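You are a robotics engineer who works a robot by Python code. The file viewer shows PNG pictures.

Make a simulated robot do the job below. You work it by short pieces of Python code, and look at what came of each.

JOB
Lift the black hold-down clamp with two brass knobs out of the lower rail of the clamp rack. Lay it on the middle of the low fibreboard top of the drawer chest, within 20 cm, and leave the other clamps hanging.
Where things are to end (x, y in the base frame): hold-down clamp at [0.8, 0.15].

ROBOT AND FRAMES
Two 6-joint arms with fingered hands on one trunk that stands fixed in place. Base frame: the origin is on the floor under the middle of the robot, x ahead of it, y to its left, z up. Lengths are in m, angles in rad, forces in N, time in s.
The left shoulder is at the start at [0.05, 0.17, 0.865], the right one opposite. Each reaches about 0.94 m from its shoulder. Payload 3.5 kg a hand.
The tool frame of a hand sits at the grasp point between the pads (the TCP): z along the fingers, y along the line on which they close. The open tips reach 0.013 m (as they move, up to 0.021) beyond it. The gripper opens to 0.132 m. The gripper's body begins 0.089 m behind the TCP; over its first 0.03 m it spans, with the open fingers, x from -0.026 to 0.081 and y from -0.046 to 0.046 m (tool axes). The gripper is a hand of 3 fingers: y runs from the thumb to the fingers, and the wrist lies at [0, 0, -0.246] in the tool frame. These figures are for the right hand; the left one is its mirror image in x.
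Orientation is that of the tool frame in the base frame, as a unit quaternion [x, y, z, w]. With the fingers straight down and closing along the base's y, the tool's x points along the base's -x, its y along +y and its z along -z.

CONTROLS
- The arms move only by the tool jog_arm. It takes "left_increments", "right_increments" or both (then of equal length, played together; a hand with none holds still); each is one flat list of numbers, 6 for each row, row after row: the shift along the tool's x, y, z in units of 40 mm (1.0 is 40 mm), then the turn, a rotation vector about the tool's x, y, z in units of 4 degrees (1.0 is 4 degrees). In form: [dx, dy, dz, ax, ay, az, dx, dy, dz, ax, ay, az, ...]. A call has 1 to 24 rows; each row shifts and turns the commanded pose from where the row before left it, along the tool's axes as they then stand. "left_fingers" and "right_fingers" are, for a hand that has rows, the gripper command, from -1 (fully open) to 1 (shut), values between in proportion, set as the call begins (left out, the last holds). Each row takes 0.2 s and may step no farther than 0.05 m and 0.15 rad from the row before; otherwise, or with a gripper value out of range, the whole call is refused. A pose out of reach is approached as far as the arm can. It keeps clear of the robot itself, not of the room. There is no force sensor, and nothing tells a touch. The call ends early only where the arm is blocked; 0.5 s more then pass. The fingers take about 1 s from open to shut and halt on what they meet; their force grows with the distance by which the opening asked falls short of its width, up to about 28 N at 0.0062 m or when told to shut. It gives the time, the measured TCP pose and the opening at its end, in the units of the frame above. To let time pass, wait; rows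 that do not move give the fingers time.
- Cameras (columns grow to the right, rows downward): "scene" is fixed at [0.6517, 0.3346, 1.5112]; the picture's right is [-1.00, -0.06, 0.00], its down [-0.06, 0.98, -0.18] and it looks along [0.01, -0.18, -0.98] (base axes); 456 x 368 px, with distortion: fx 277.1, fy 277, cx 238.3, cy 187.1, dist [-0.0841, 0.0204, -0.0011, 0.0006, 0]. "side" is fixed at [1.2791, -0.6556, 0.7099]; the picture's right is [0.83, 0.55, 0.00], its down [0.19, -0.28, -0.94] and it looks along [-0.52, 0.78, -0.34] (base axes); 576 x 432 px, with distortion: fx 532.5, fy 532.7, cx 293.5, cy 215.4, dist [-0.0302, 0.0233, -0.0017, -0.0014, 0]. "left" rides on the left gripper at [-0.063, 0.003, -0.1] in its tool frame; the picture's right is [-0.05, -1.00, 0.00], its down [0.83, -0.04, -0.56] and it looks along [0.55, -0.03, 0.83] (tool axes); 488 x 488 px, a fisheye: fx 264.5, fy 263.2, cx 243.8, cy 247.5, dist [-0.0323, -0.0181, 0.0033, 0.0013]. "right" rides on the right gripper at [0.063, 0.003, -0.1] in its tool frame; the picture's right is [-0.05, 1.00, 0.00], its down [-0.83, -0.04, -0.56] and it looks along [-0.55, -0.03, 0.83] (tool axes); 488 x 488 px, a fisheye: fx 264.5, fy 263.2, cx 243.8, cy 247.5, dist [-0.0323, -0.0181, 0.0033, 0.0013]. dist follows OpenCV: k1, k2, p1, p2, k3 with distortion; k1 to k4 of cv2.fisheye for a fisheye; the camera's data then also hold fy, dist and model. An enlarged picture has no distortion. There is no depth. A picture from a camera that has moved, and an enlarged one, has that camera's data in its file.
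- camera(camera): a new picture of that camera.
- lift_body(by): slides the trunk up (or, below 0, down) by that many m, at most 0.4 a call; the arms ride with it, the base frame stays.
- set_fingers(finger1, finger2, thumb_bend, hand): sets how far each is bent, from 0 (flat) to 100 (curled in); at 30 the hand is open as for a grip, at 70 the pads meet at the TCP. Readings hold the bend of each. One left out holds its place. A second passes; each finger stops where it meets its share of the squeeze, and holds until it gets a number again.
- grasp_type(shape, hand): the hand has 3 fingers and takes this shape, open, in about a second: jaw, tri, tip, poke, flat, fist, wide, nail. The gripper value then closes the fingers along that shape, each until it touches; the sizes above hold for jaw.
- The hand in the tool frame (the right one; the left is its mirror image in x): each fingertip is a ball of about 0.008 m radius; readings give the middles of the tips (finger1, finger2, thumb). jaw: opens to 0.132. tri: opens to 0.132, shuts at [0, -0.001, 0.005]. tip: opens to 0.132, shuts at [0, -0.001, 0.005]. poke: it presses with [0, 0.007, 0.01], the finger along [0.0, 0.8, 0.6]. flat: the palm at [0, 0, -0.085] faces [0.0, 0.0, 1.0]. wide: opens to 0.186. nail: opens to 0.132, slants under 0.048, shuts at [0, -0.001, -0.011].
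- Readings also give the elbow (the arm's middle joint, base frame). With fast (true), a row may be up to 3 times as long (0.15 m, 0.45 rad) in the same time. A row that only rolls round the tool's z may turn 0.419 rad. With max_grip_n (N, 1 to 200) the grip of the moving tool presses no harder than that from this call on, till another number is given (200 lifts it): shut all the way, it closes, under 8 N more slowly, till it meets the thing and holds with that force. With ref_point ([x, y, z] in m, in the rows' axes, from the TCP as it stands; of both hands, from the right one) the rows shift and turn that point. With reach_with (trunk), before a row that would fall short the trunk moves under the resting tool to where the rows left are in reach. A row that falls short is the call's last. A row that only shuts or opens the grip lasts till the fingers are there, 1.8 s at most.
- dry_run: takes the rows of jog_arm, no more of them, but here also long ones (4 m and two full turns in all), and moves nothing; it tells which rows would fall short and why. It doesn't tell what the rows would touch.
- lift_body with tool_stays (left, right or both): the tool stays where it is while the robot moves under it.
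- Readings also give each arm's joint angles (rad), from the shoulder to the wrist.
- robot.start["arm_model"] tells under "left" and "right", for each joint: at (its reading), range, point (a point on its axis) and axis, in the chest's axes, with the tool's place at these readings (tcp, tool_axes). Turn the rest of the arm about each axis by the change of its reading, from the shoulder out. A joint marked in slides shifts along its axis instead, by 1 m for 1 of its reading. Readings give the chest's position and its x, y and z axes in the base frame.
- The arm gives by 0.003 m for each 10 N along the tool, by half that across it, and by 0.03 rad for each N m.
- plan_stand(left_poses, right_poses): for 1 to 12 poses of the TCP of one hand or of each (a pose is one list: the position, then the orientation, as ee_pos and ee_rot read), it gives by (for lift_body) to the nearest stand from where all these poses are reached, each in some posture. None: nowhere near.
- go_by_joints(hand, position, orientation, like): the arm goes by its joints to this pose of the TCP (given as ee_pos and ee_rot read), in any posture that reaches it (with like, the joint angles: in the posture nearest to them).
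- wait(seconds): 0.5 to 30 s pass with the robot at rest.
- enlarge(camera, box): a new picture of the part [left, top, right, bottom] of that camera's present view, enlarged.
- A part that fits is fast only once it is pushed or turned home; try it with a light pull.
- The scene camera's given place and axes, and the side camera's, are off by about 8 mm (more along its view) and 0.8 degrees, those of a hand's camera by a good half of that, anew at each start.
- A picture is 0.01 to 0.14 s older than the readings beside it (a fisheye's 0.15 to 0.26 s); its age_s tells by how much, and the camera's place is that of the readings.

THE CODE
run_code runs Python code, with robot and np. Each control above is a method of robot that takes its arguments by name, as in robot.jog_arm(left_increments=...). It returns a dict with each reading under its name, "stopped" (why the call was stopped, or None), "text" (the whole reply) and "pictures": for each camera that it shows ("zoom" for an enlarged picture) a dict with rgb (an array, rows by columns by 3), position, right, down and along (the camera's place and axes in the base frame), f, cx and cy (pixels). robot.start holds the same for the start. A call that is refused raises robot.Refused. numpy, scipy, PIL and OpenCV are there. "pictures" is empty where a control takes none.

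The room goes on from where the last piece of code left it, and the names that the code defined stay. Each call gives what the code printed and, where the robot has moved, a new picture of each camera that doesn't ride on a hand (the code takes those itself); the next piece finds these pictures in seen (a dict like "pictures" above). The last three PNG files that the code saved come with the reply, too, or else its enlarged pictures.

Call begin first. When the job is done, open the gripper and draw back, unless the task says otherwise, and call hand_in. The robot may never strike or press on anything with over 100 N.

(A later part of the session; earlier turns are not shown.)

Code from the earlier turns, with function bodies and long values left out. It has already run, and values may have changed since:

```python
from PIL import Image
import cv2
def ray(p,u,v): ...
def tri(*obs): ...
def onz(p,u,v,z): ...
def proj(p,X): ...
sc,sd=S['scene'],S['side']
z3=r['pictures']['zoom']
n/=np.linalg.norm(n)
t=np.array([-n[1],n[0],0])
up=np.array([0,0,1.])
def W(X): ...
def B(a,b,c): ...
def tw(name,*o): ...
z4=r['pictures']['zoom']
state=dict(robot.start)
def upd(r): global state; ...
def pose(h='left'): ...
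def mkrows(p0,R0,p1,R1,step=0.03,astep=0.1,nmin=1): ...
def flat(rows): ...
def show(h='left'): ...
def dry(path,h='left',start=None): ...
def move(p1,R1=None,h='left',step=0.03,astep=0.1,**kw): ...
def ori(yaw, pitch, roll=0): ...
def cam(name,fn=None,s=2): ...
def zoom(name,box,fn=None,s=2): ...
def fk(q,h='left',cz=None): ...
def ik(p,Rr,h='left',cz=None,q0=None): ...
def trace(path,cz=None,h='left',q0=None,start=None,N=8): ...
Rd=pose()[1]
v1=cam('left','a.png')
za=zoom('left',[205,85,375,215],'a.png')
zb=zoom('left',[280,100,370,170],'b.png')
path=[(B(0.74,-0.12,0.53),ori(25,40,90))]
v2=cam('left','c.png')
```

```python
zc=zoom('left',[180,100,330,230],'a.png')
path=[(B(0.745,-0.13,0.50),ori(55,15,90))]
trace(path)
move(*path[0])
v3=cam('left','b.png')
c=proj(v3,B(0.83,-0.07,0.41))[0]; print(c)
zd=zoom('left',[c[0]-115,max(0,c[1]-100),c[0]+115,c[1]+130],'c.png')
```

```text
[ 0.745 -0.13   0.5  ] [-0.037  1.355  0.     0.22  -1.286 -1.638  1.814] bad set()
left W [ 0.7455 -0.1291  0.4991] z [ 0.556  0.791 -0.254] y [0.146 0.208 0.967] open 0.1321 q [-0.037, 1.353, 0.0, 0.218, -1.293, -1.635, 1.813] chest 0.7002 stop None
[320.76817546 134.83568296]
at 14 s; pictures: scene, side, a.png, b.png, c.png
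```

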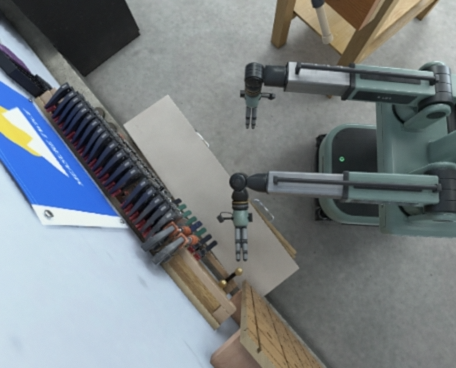

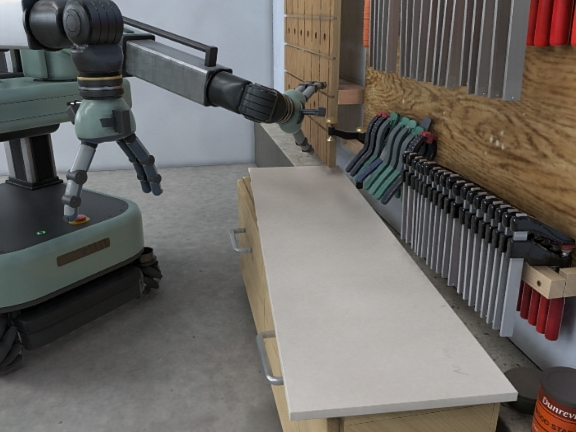

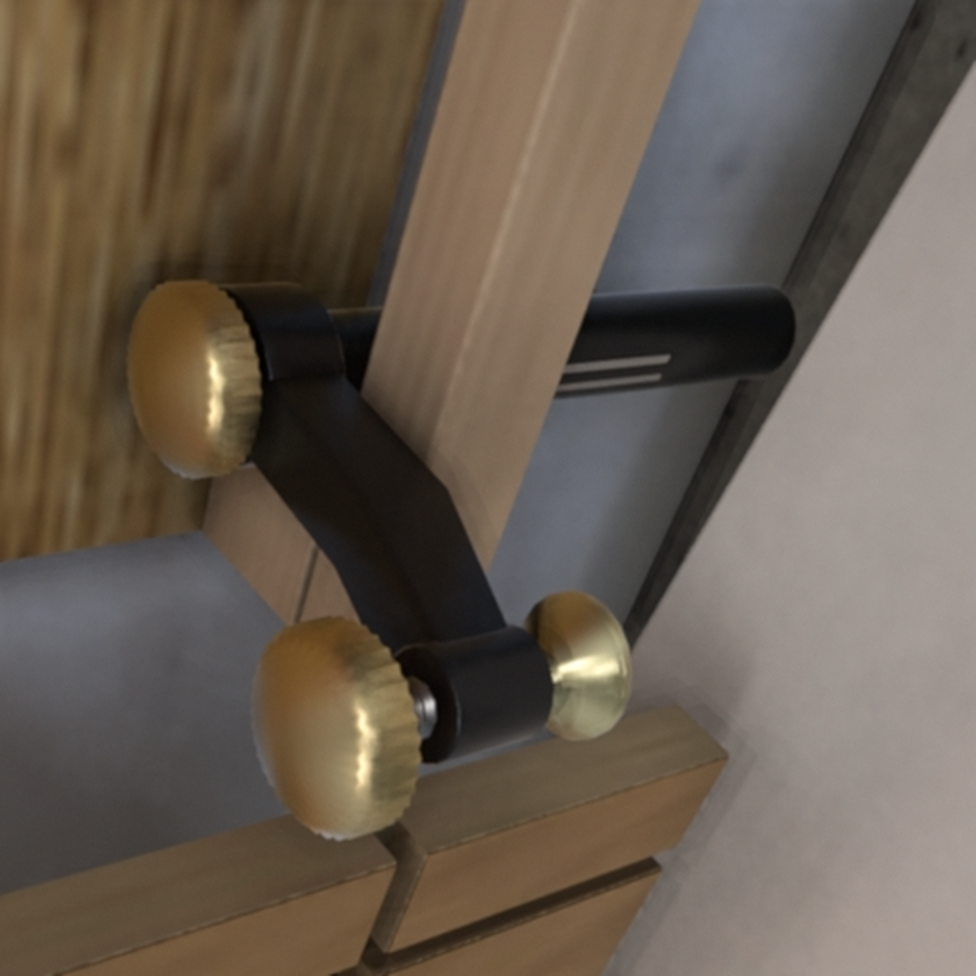

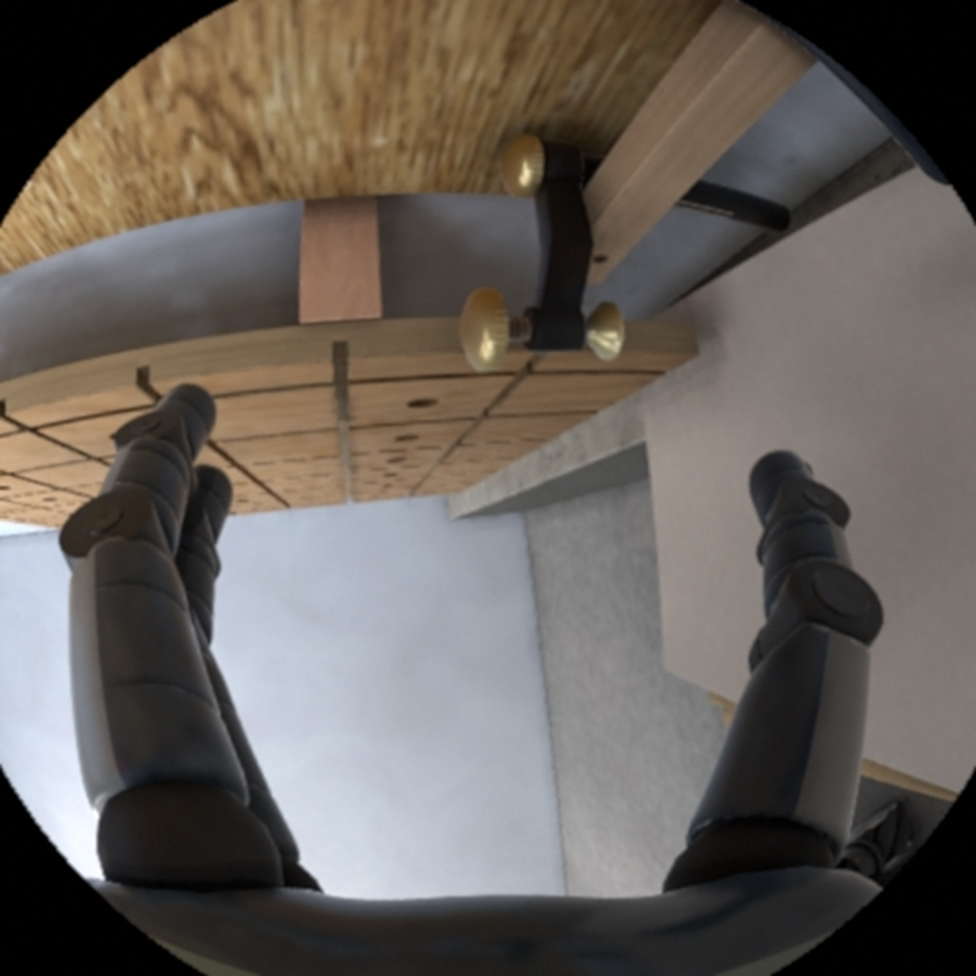

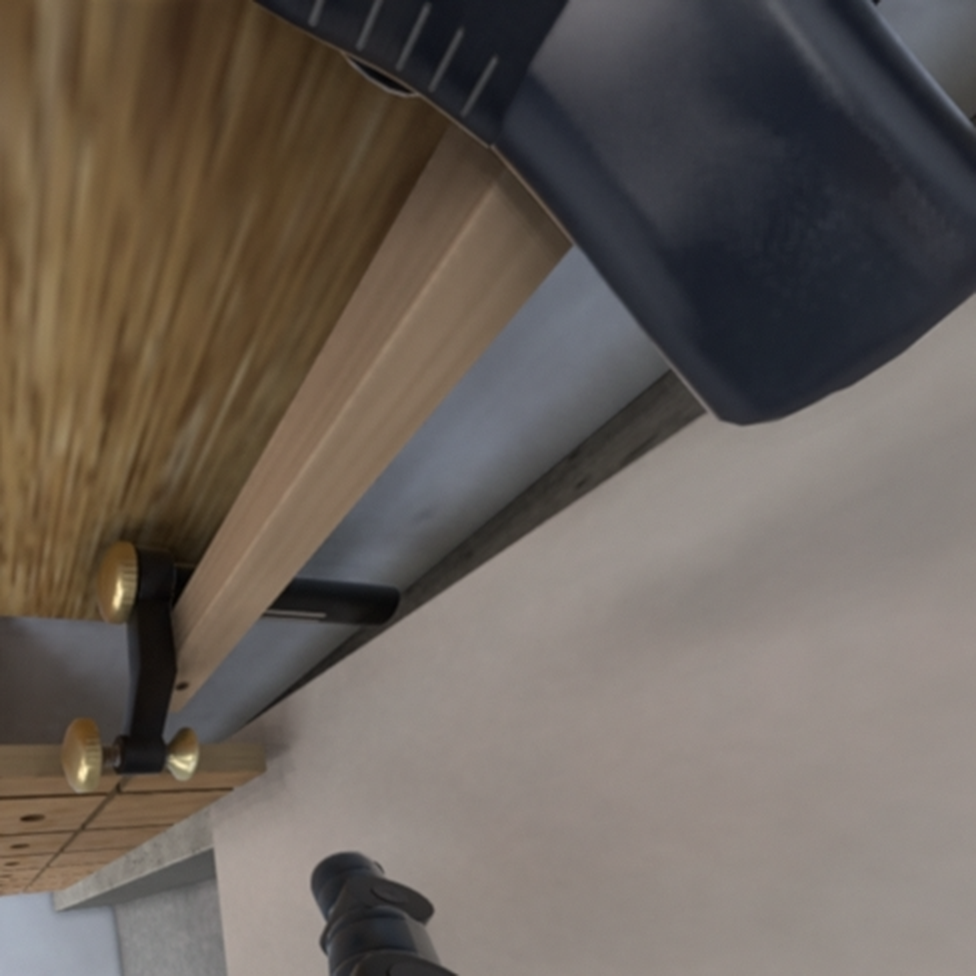

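```python
def h(p,u,v): return (p,(u+.5)/2-.5,(v+.5)/2-.5)
tw('front knob ctr',h(za,150,722),h(zc,337,727),h(zd,83,756))
tw('rear knob ctr',h(za,191,486),h(zc,195,378),h(zd,118,582))
tw('front boss ctr',h(za,282,718),h(zc,475,694),h(zd,141,754))
tw('pad ctr',h(za,390,716),h(zc,582,666),h(zd,185,754))
tw('arm kink bottom near',h(za,335,577),h(zc,449,489),h(zd,177,665))
tw('arm kink top near',h(za,256,577),h(zc,372,520),h(zd,138,665))
tw('post end',h(zc,772,330),h(zd,390,606),h(zb,715,580))
tw('stripe end',h(za,632,509),h(zc,670,359),h(zd,326,615))
tw('screw',h(za,364,648),h(zd,182,686))
tw('panel bottom front',h(za,626,845),h(zc,728,757),h(zd,265,770))
tw('panel bottom back',h(za,597,799),h(zc,677,706),h(zd,261,744))
tw('spring tip',h(v1,748,90),h(v2,735,106))
tw('spring red',h(v1,380,43),h(v2,340,24))
for p in (za,zc,zd): print(W(p['position']),p['f'])
```

```text
front knob ctr [0.6573 0.4615 0.4805] [ 0.7997 -0.0739  0.4805] [0.0012, 0.001, 0.0007]
rear knob ctr [0.715  0.5132 0.456 ] [ 0.8772 -0.0719  0.456 ] [0.0016, 0.001, 0.0009]
front boss ctr [0.6571 0.4626 0.4539] [ 0.8003 -0.073   0.4539] [0.001, 0.0009, 0.0008]
pad ctr [0.6568 0.4618 0.4321] [ 0.7995 -0.0734  0.4321] [0.0009, 0.0011, 0.0012]
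arm kink bottom near [0.6883 0.4823 0.4343] [ 0.8368 -0.0782  0.4343] [0.0014, 0.0015, 0.0015]
arm kink top near [0.6871 0.4812 0.4524] [ 0.8352 -0.0782  0.4524] [0.0005, 0.0024, 0.0025]
post end [0.7145 0.5143 0.3015] [ 0.8775 -0.0707  0.3015] [0.0014, 0.0012, 0.0012]
stripe end [0.7091 0.5062 0.3468] [ 0.8681 -0.0734  0.3468] [0.001, 0.0011, 0.001]
screw [0.6762 0.505  0.4193] [ 0.8423 -0.053   0.4193] [0.0001, 0.0001]
panel bottom front [0.6273 0.5081 0.3474] [ 0.807  -0.019   0.3474] [0.0008, 0.0014, 0.0017]
panel bottom back [0.6398 0.519  0.3484] [ 0.8236 -0.0188  0.3484] [0.0009, 0.0014, 0.0014]
spring tip [0.7553 0.3586 0.3923] [ 0.8078 -0.2158  0.3923] [0.0011, 0.0011]
spring red [0.803  0.427  0.5194] [ 0.8884 -0.1946  0.5194] [0.0005, 0.0005]
[ 0.6372 -0.2272  0.5299] 582.1
[ 0.6987 -0.2073  0.598 ] 726.8
[ 0.7418 -0.243   0.5273] 207.9
at 14 s; pictures: none, as the robot has not moved
```

```python
def tips(h_='left'):
    p,Rr=pose(h_); return p+Rr.apply(np.array(state[h_+'_fingertips']))
def mark(p,pts,fn,s=2,rad=0.008):
    im=cv2.resize(p['rgb'],None,fx=s,fy=s,interpolation=cv2.INTER_CUBIC).copy()
    for X,uv in zip(pts,proj(p,np.array(pts))):
        d=np.linalg.norm(X-p['position']); c=tuple(int(round(x)) for x in (uv+.5)*s-.5)
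        cv2.circle(im,c,max(1,int(rad/d*p['f']*s)),(255,0,0),1); cv2.circle(im,c,2,(255,255,0),-1)
    Image.fromarray(im).save(fn)
T=tips(); print(W(T))
pts=list(T)+[B(0.7997,-0.0739,0.4805),B(0.8772,-0.0719,0.456),B(0.7995,-0.0734,0.4321)]
e1=zoom('side',[270,70,390,165]); mark(e1,pts,'a.png')
e2=zoom('scene',[200,225,280,295]); mark(e2,pts,'b.png')
mark(v3,pts,'c.png')
```

```text
[[ 0.7692 -0.1163  0.5694]
 [ 0.7495 -0.1031  0.5695]
 [ 0.7362 -0.1412  0.4258]]
at 14 s; pictures: a.png, b.png, c.png
```

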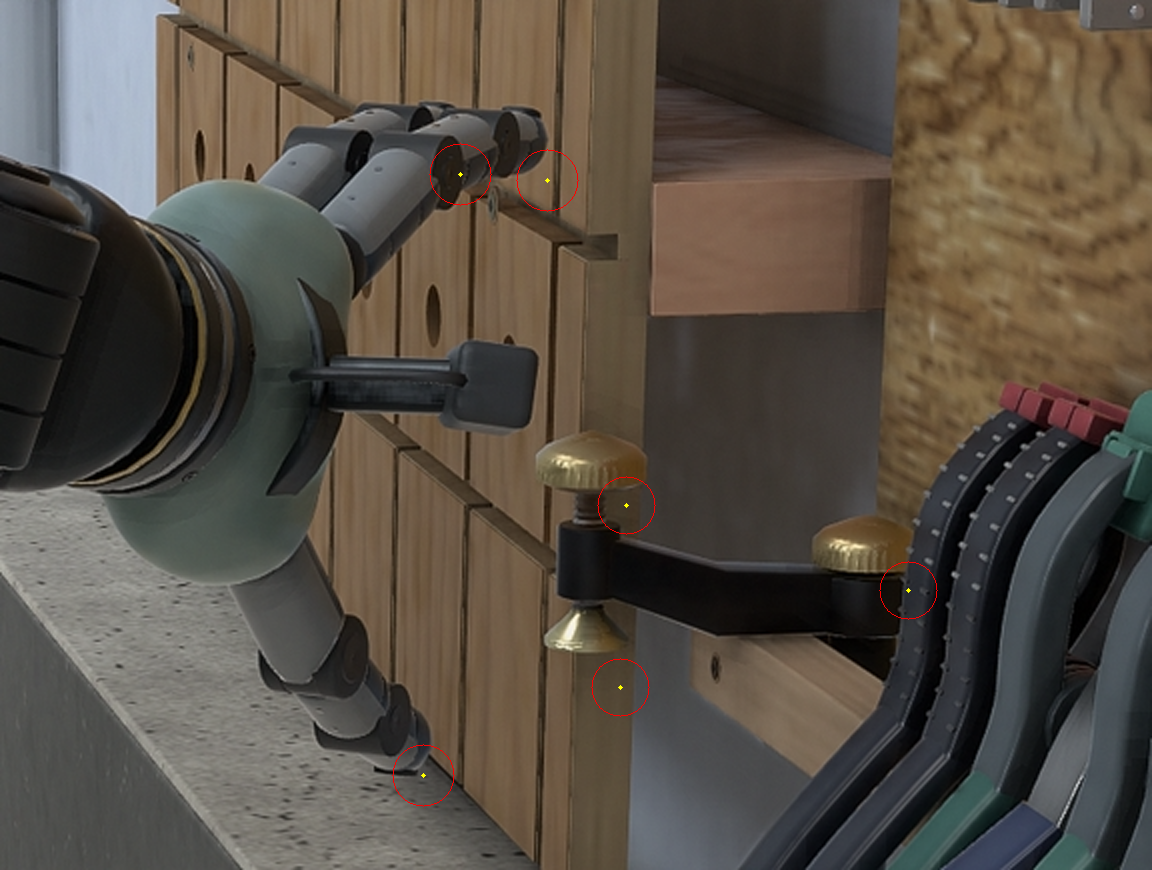

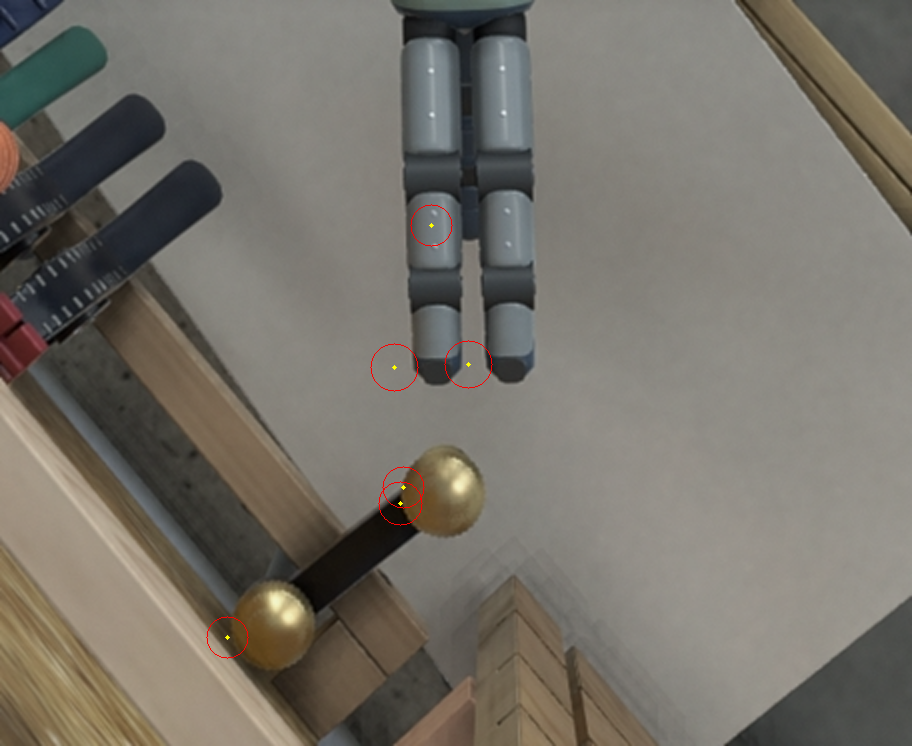

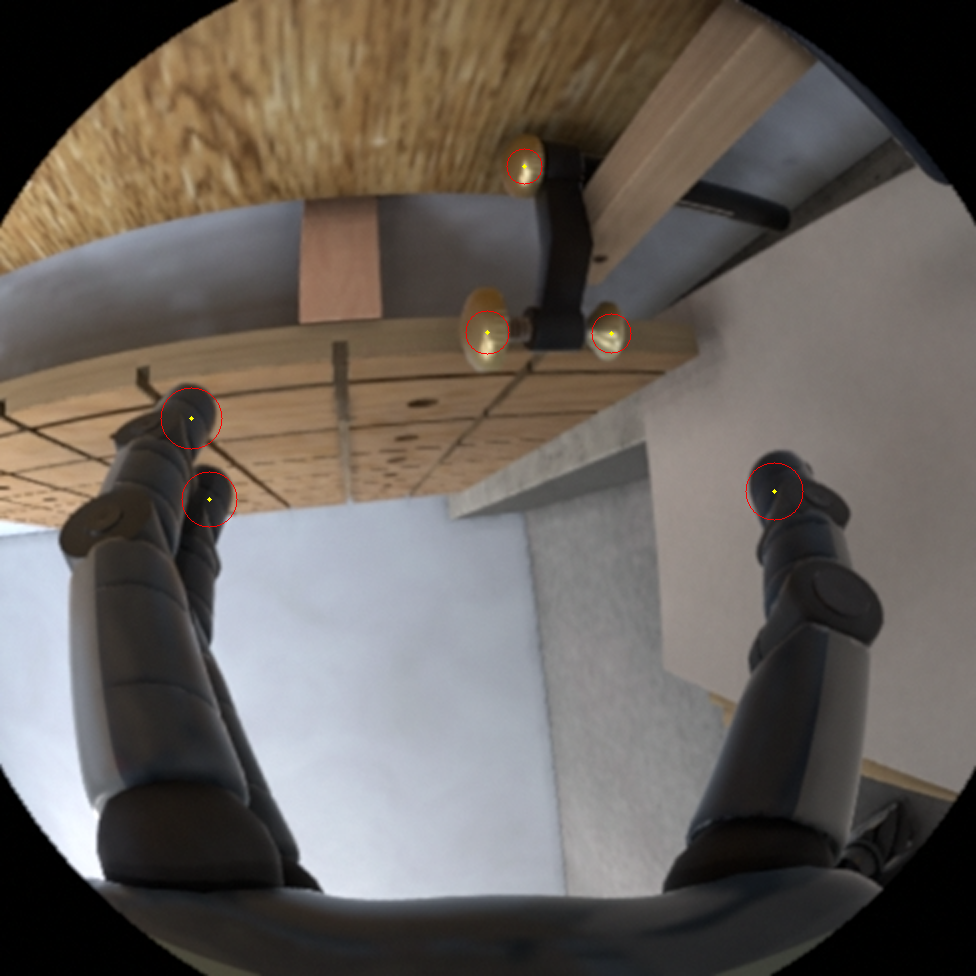

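```python
def onn(p,u,v,nn):
    o,d=ray(p,u,v); return W(o+d*(nn-o@n)/(d@n))
def ont(p,u,v,tt):
    o,d=ray(p,u,v); return W(o+d*(tt-o@t)/(d@t))
tw('orange handle',h(z4,495,272),h(z3,325,226))
for nn in (0.80,0.82,0.84): print(nn,onn(*h(z4,495,272),nn),onn(*h(z4,520,385),nn),onn(*h(z4,610,420),nn))
tw('upper rail',h(z3,482,497),(sc,236,309)) if False else None
r=upd(robot.jog_arm(left_increments=[0]*6*2,left_fingers=0.12)); print(r['left_opening'],r['left_fingertips'],r['left_bend'])
cam('left','a.png'); zoom('side',[270,70,390,165],'b.png')
```

```text
orange handle [0.7835 0.35   0.6675] [ 0.8237 -0.2406  0.6675] [0.0012, 0.0012]
0.8 [ 0.8    -0.3393  0.6715] [ 0.8    -0.3768  0.6396] [ 0.8    -0.4763  0.6374]
0.82 [ 0.82   -0.2602  0.6684] [ 0.82   -0.3007  0.634 ] [ 0.82   -0.4081  0.6315]
0.84 [ 0.84   -0.181   0.6653] [ 0.84   -0.2245  0.6284] [ 0.84   -0.3399  0.6257]
0.0576 [[-0.0121, 0.0371, 0.0049], [0.0116, 0.0362, 0.0057], [0.0003, -0.0377, 0.0036]] [53.0, 53.0, 52.0]
at 17 s; pictures: scene, side, a.png, b.png
```

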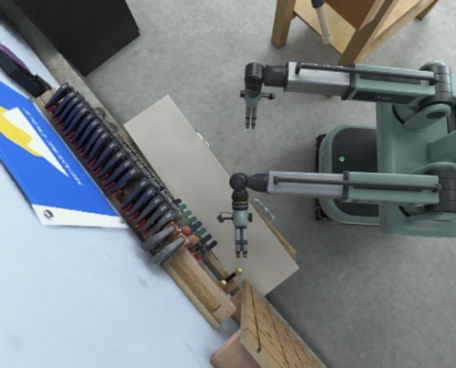

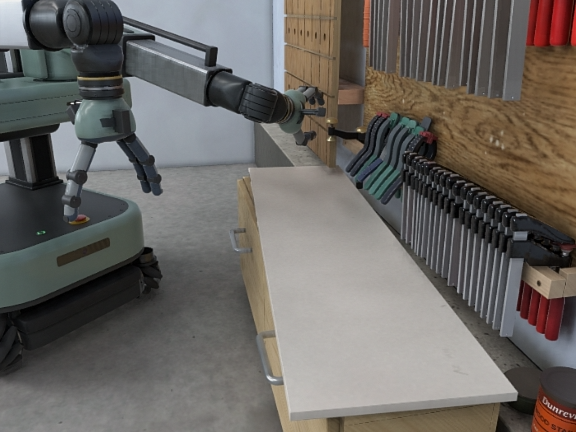

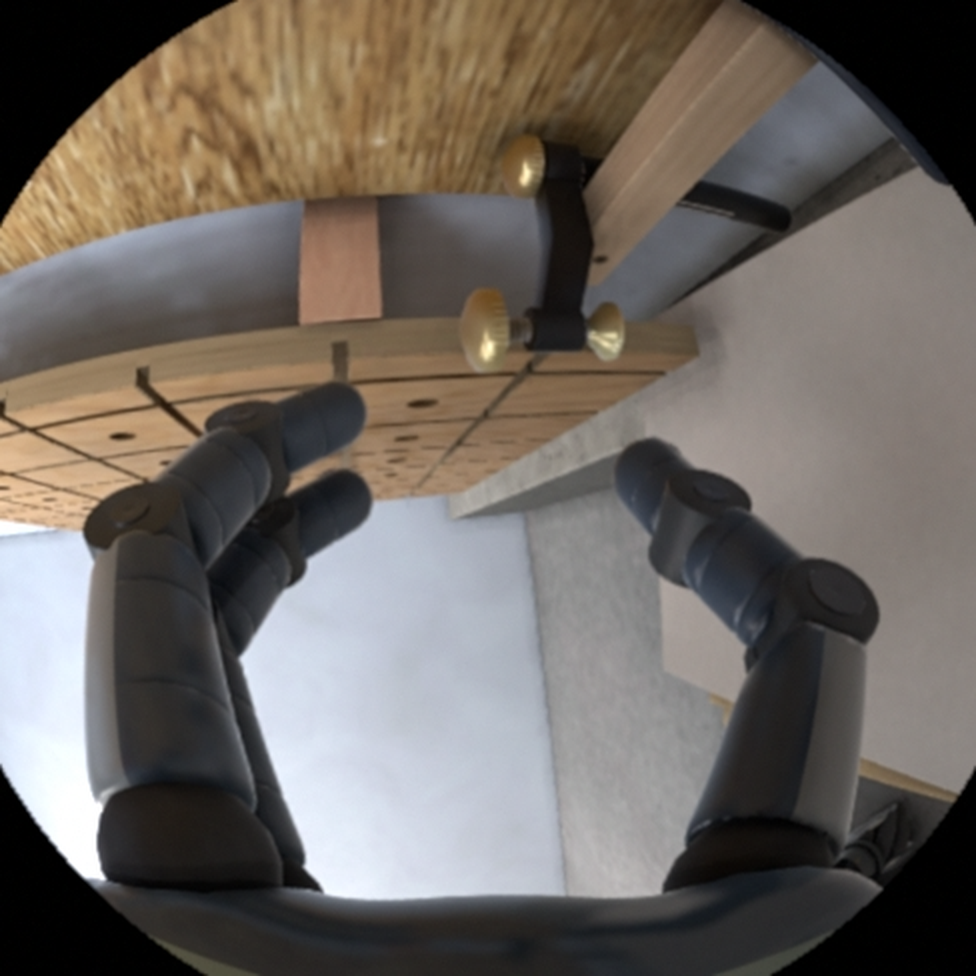

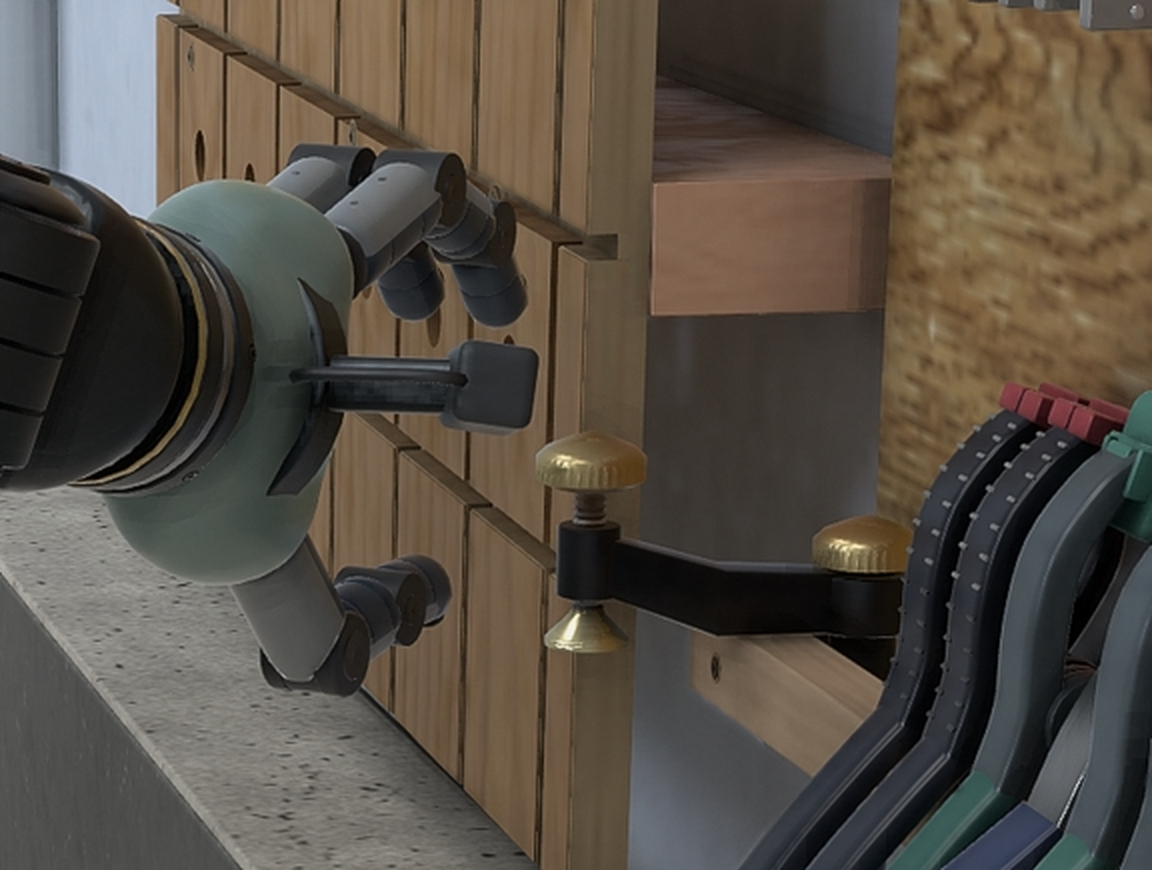

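```python
Rg=ori(50,0,90); a=Rg.as_matrix()[:,2]
S0=B(0.7995,-0.0725,0.4605)   # middle of front screw
G=S0-0.003*a
path=[(G-0.06*a,Rg),(G,Rg),(G+0.165*up,Rg),(G+0.165*up-0.12*n,Rg)]
trace(path); dry(path)
upd(robot.jog_arm(left_increments=[0]*6*2,left_fingers=-0.35)); print(state['left_opening'],state['left_fingertips'])
move(G-0.06*a,Rg,step=0.02)
move(G-0.035*a,Rg,step=0.01)
v4=cam('left'); mark(v4,list(tips())+[B(0.7997,-0.0739,0.4805),B(0.8772,-0.0719,0.456),B(0.7995,-0.0734,0.4321)],'a.png')
zoom('side',[290,90,390,165],'b.png'); zoom('scene',[200,235,270,295],'c.png')
```

```text
[ 0.759  -0.1208  0.4605] [-0.027  1.194  0.     0.234 -1.558 -1.602  1.948] bad set()
[ 0.7976 -0.0748  0.4605] [ 0.071  1.195  0.     0.235 -1.594 -1.51   1.948] bad set()
[ 0.7976 -0.0748  0.6255] [ 0.071  1.447  0.     0.194 -1.578 -1.506  1.694] bad set()
[ 0.6776 -0.0748  0.6255] [-0.066  1.426  0.     0.103 -1.56  -1.643  1.716] bad set()
every row is in reach
left fingertips at the last pose, as now bent (base frame): [[0.577, 0.388, 0.662], [0.553, 0.388, 0.662], [0.565, 0.387, 0.587]]
0.0864 [[-0.0123, 0.0531, 0.0053], [0.0116, 0.0514, 0.0048], [-0.0001, -0.0542, 0.0038]]
left W [ 0.7597 -0.1196  0.4609] z [0.64  0.768 0.   ] y [ 0.001 -0.001  1.   ] open 0.0864 q [-0.026, 1.197, 0.0, 0.236, -1.557, -1.606, 1.944] chest 0.7002 stop None
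left W [ 0.7766 -0.1011  0.4601] z [ 0.64   0.768 -0.003] y [0.003 0.001 1.   ] open 0.0864 q [0.014, 1.197, 0.0, 0.236, -1.571, -1.567, 1.943] chest 0.7002 stop None
at 20 s; pictures: scene, side, a.png, b.png, c.png
```

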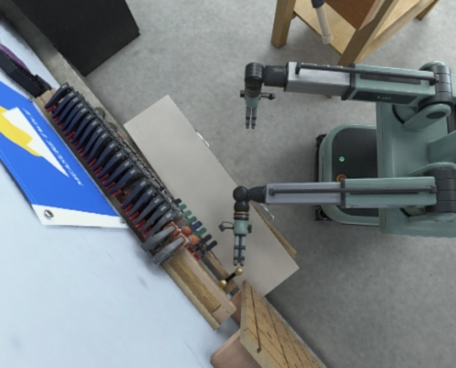

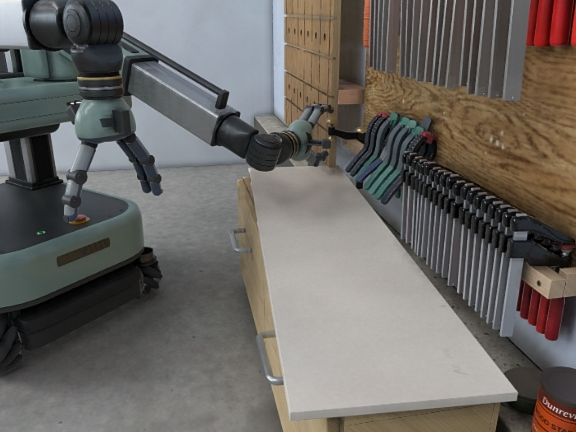

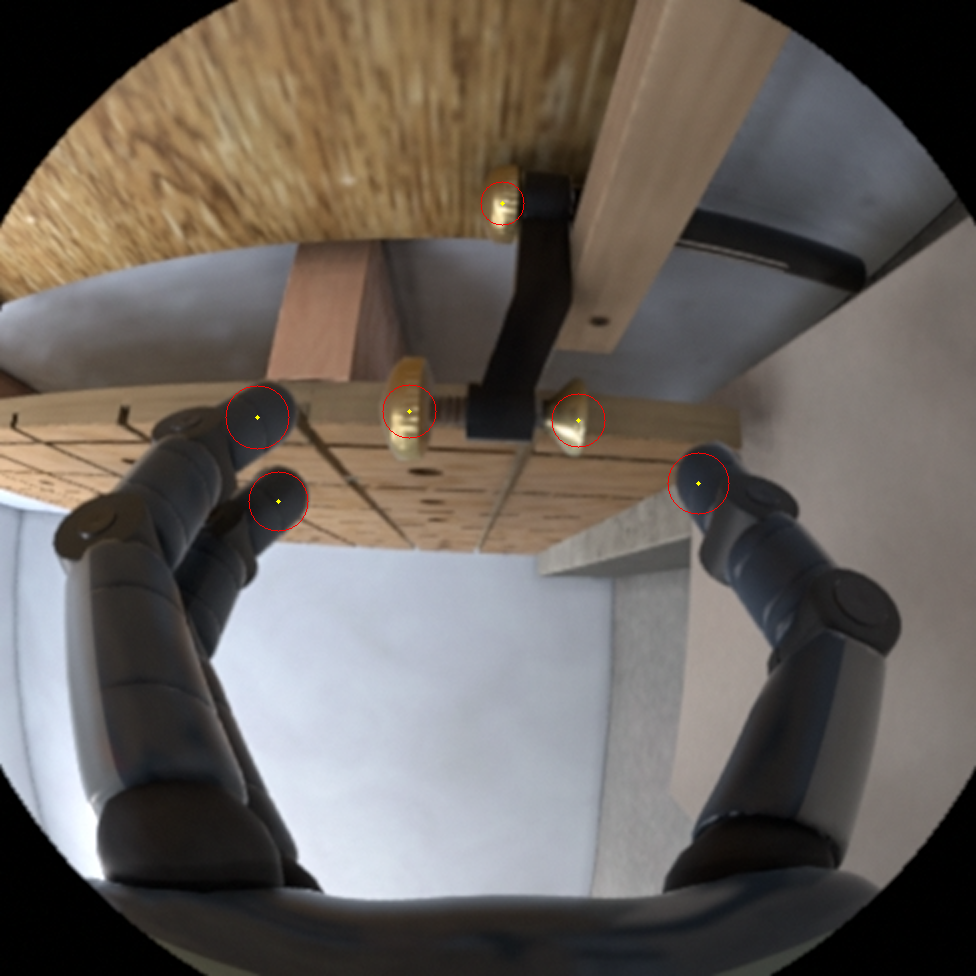

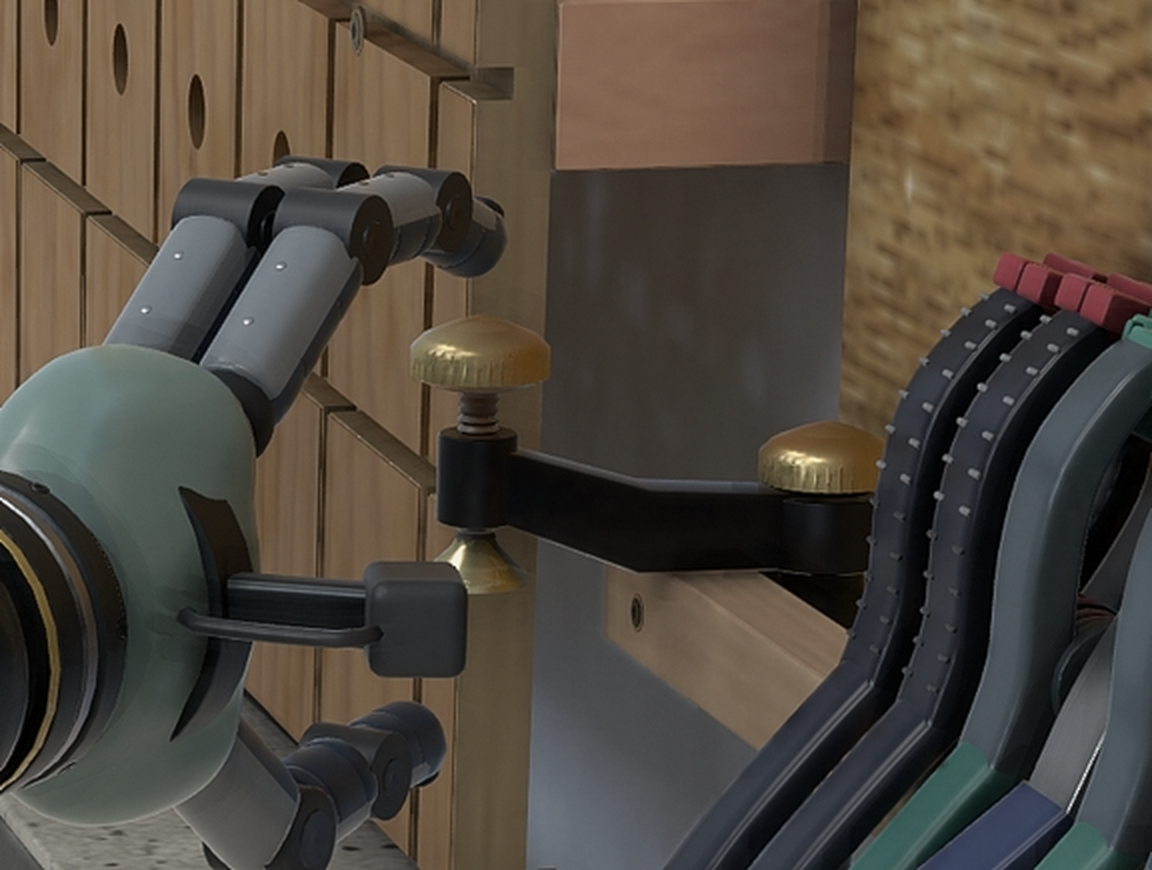

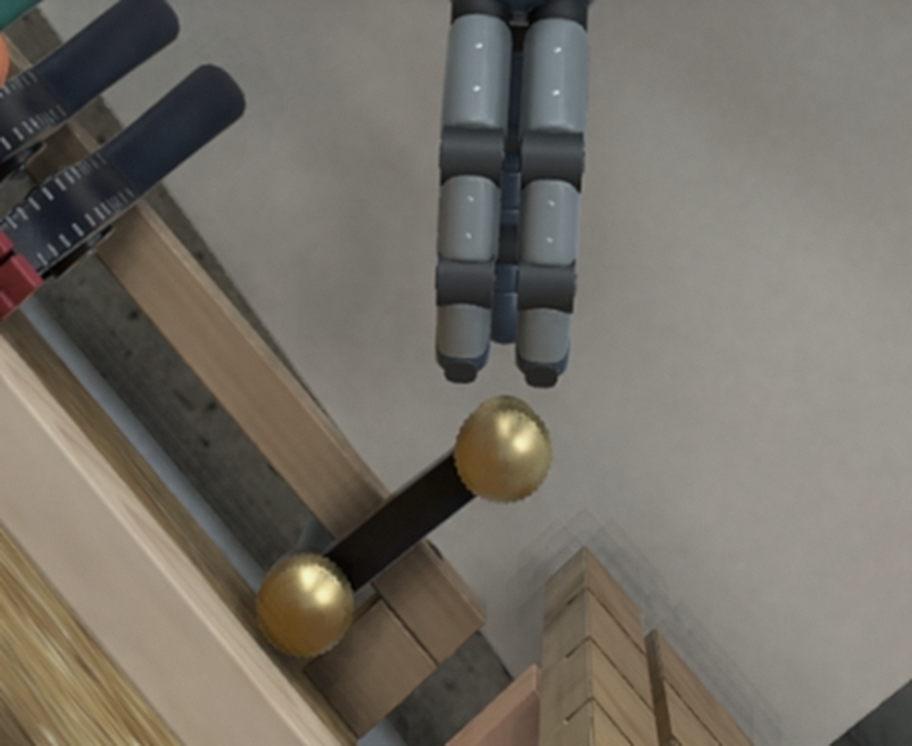

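```python
move(G,Rg,step=0.008)
upd(robot.jog_arm(left_increments=[0]*6*2,left_fingers=-0.03)); print(state['left_opening'],state['left_fingertips']); show()
v5=cam('left','a.png')
zoom('side',[290,90,390,165],'b.png'); zoom('scene',[200,235,270,295],'c.png')
```

```text
left W [ 0.7958 -0.0767  0.4595] z [ 0.644  0.765 -0.001] y [-0.004  0.006  1.   ] open 0.0864 q [0.066, 1.197, 0.0, 0.234, -1.593, -1.511, 1.951] chest 0.7002 stop None
0.0669 [[-0.0115, 0.0413, 0.0048], [0.0122, 0.0414, 0.0044], [0.0001, -0.0421, 0.0043]]
left W [ 0.796  -0.0765  0.4595] z [ 0.645  0.764 -0.001] y [-0.006  0.007  1.   ] open 0.0669 q [0.066, 1.197, 0.0, 0.234, -1.593, -1.51, 1.951] chest 0.7002 stop None
at 23 s; pictures: scene, side, a.png, b.png, c.png
```

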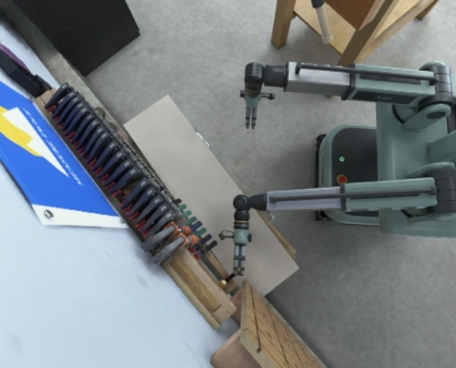

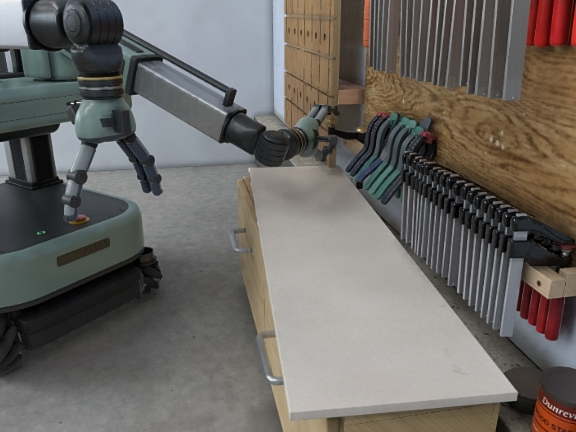

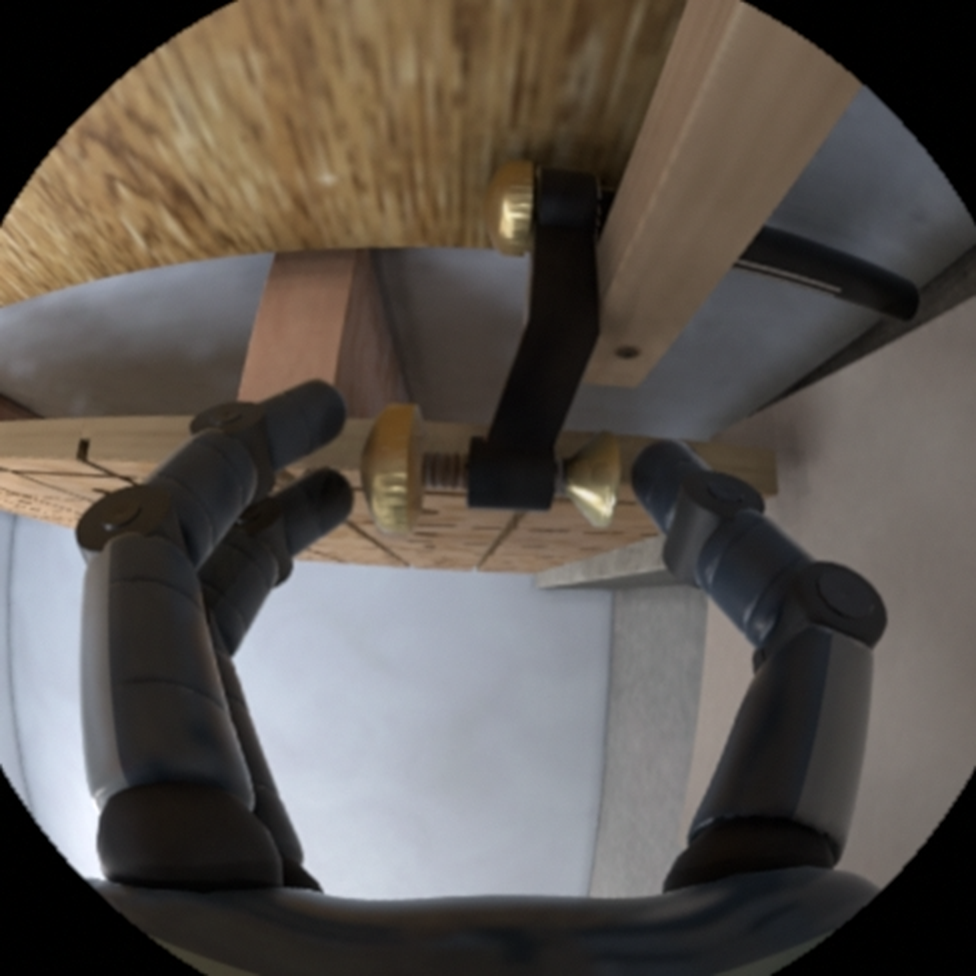

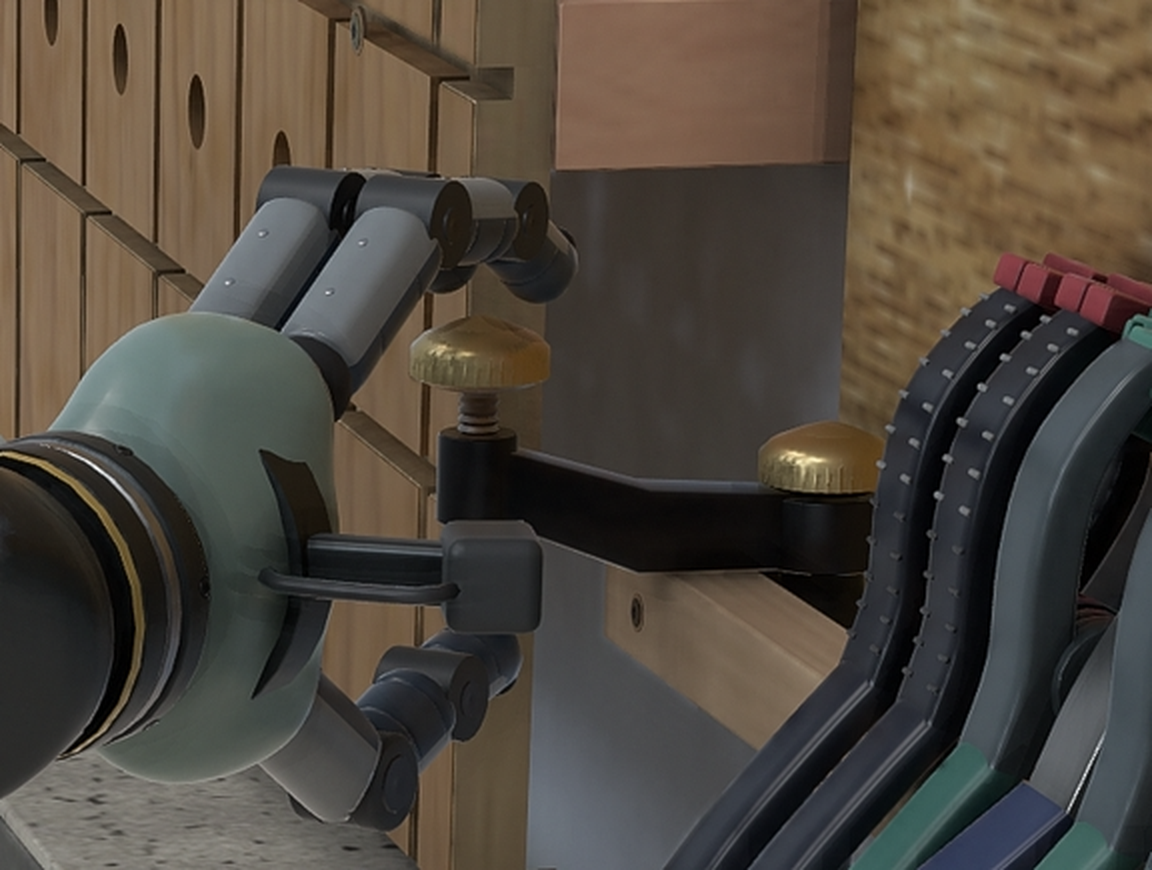

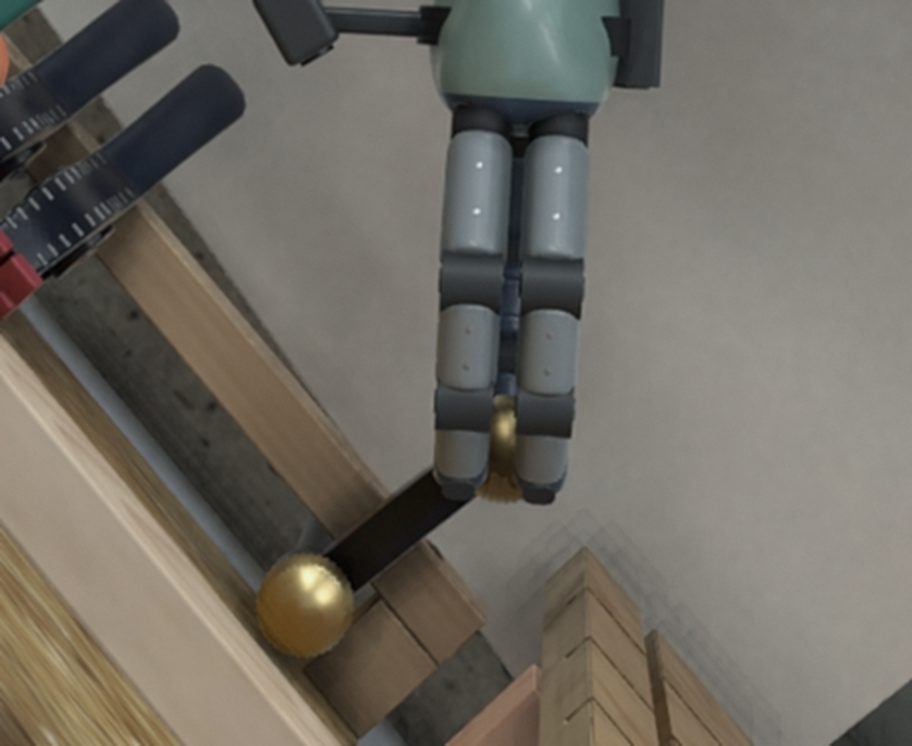

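```python
p,Rr=pose()
upd(robot.jog_arm(left_increments=[0.0005/0.04,-0.0015/0.04,-0.002/0.04,0,0,0]+[0]*6)); show()
upd(robot.jog_arm(left_increments=[0]*6,left_fingers=1,max_grip_n=6)); print(state['left_opening'],state['left_fingertips'],state['left_bend']); show()
v5=cam('left','a.png')
zoom('side',[290,90,390,165],'b.png'); zoom('scene',[200,235,270,295],'c.png')
```

```text
left W [ 0.7957 -0.0791  0.46  ] z [ 0.645  0.764 -0.001] y [-0.006  0.007  1.   ] open 0.0675 q [0.063, 1.196, 0.0, 0.234, -1.592, -1.513, 1.953] chest 0.7002 stop None
0.0531 [[-0.0119, 0.0352, 0.0053], [0.0118, 0.0358, 0.0045], [-0.0001, -0.0329, 0.0033]] [53.0, 53.0, 55.0]
left W [ 0.794  -0.077   0.4614] z [ 0.645  0.764 -0.   ] y [-0.006  0.006  1.   ] open 0.0531 q [0.065, 1.196, 0.0, 0.234, -1.593, -1.513, 1.953] chest 0.7002 stop None
at 25 s; pictures: scene, side, a.png, b.png, c.png
```

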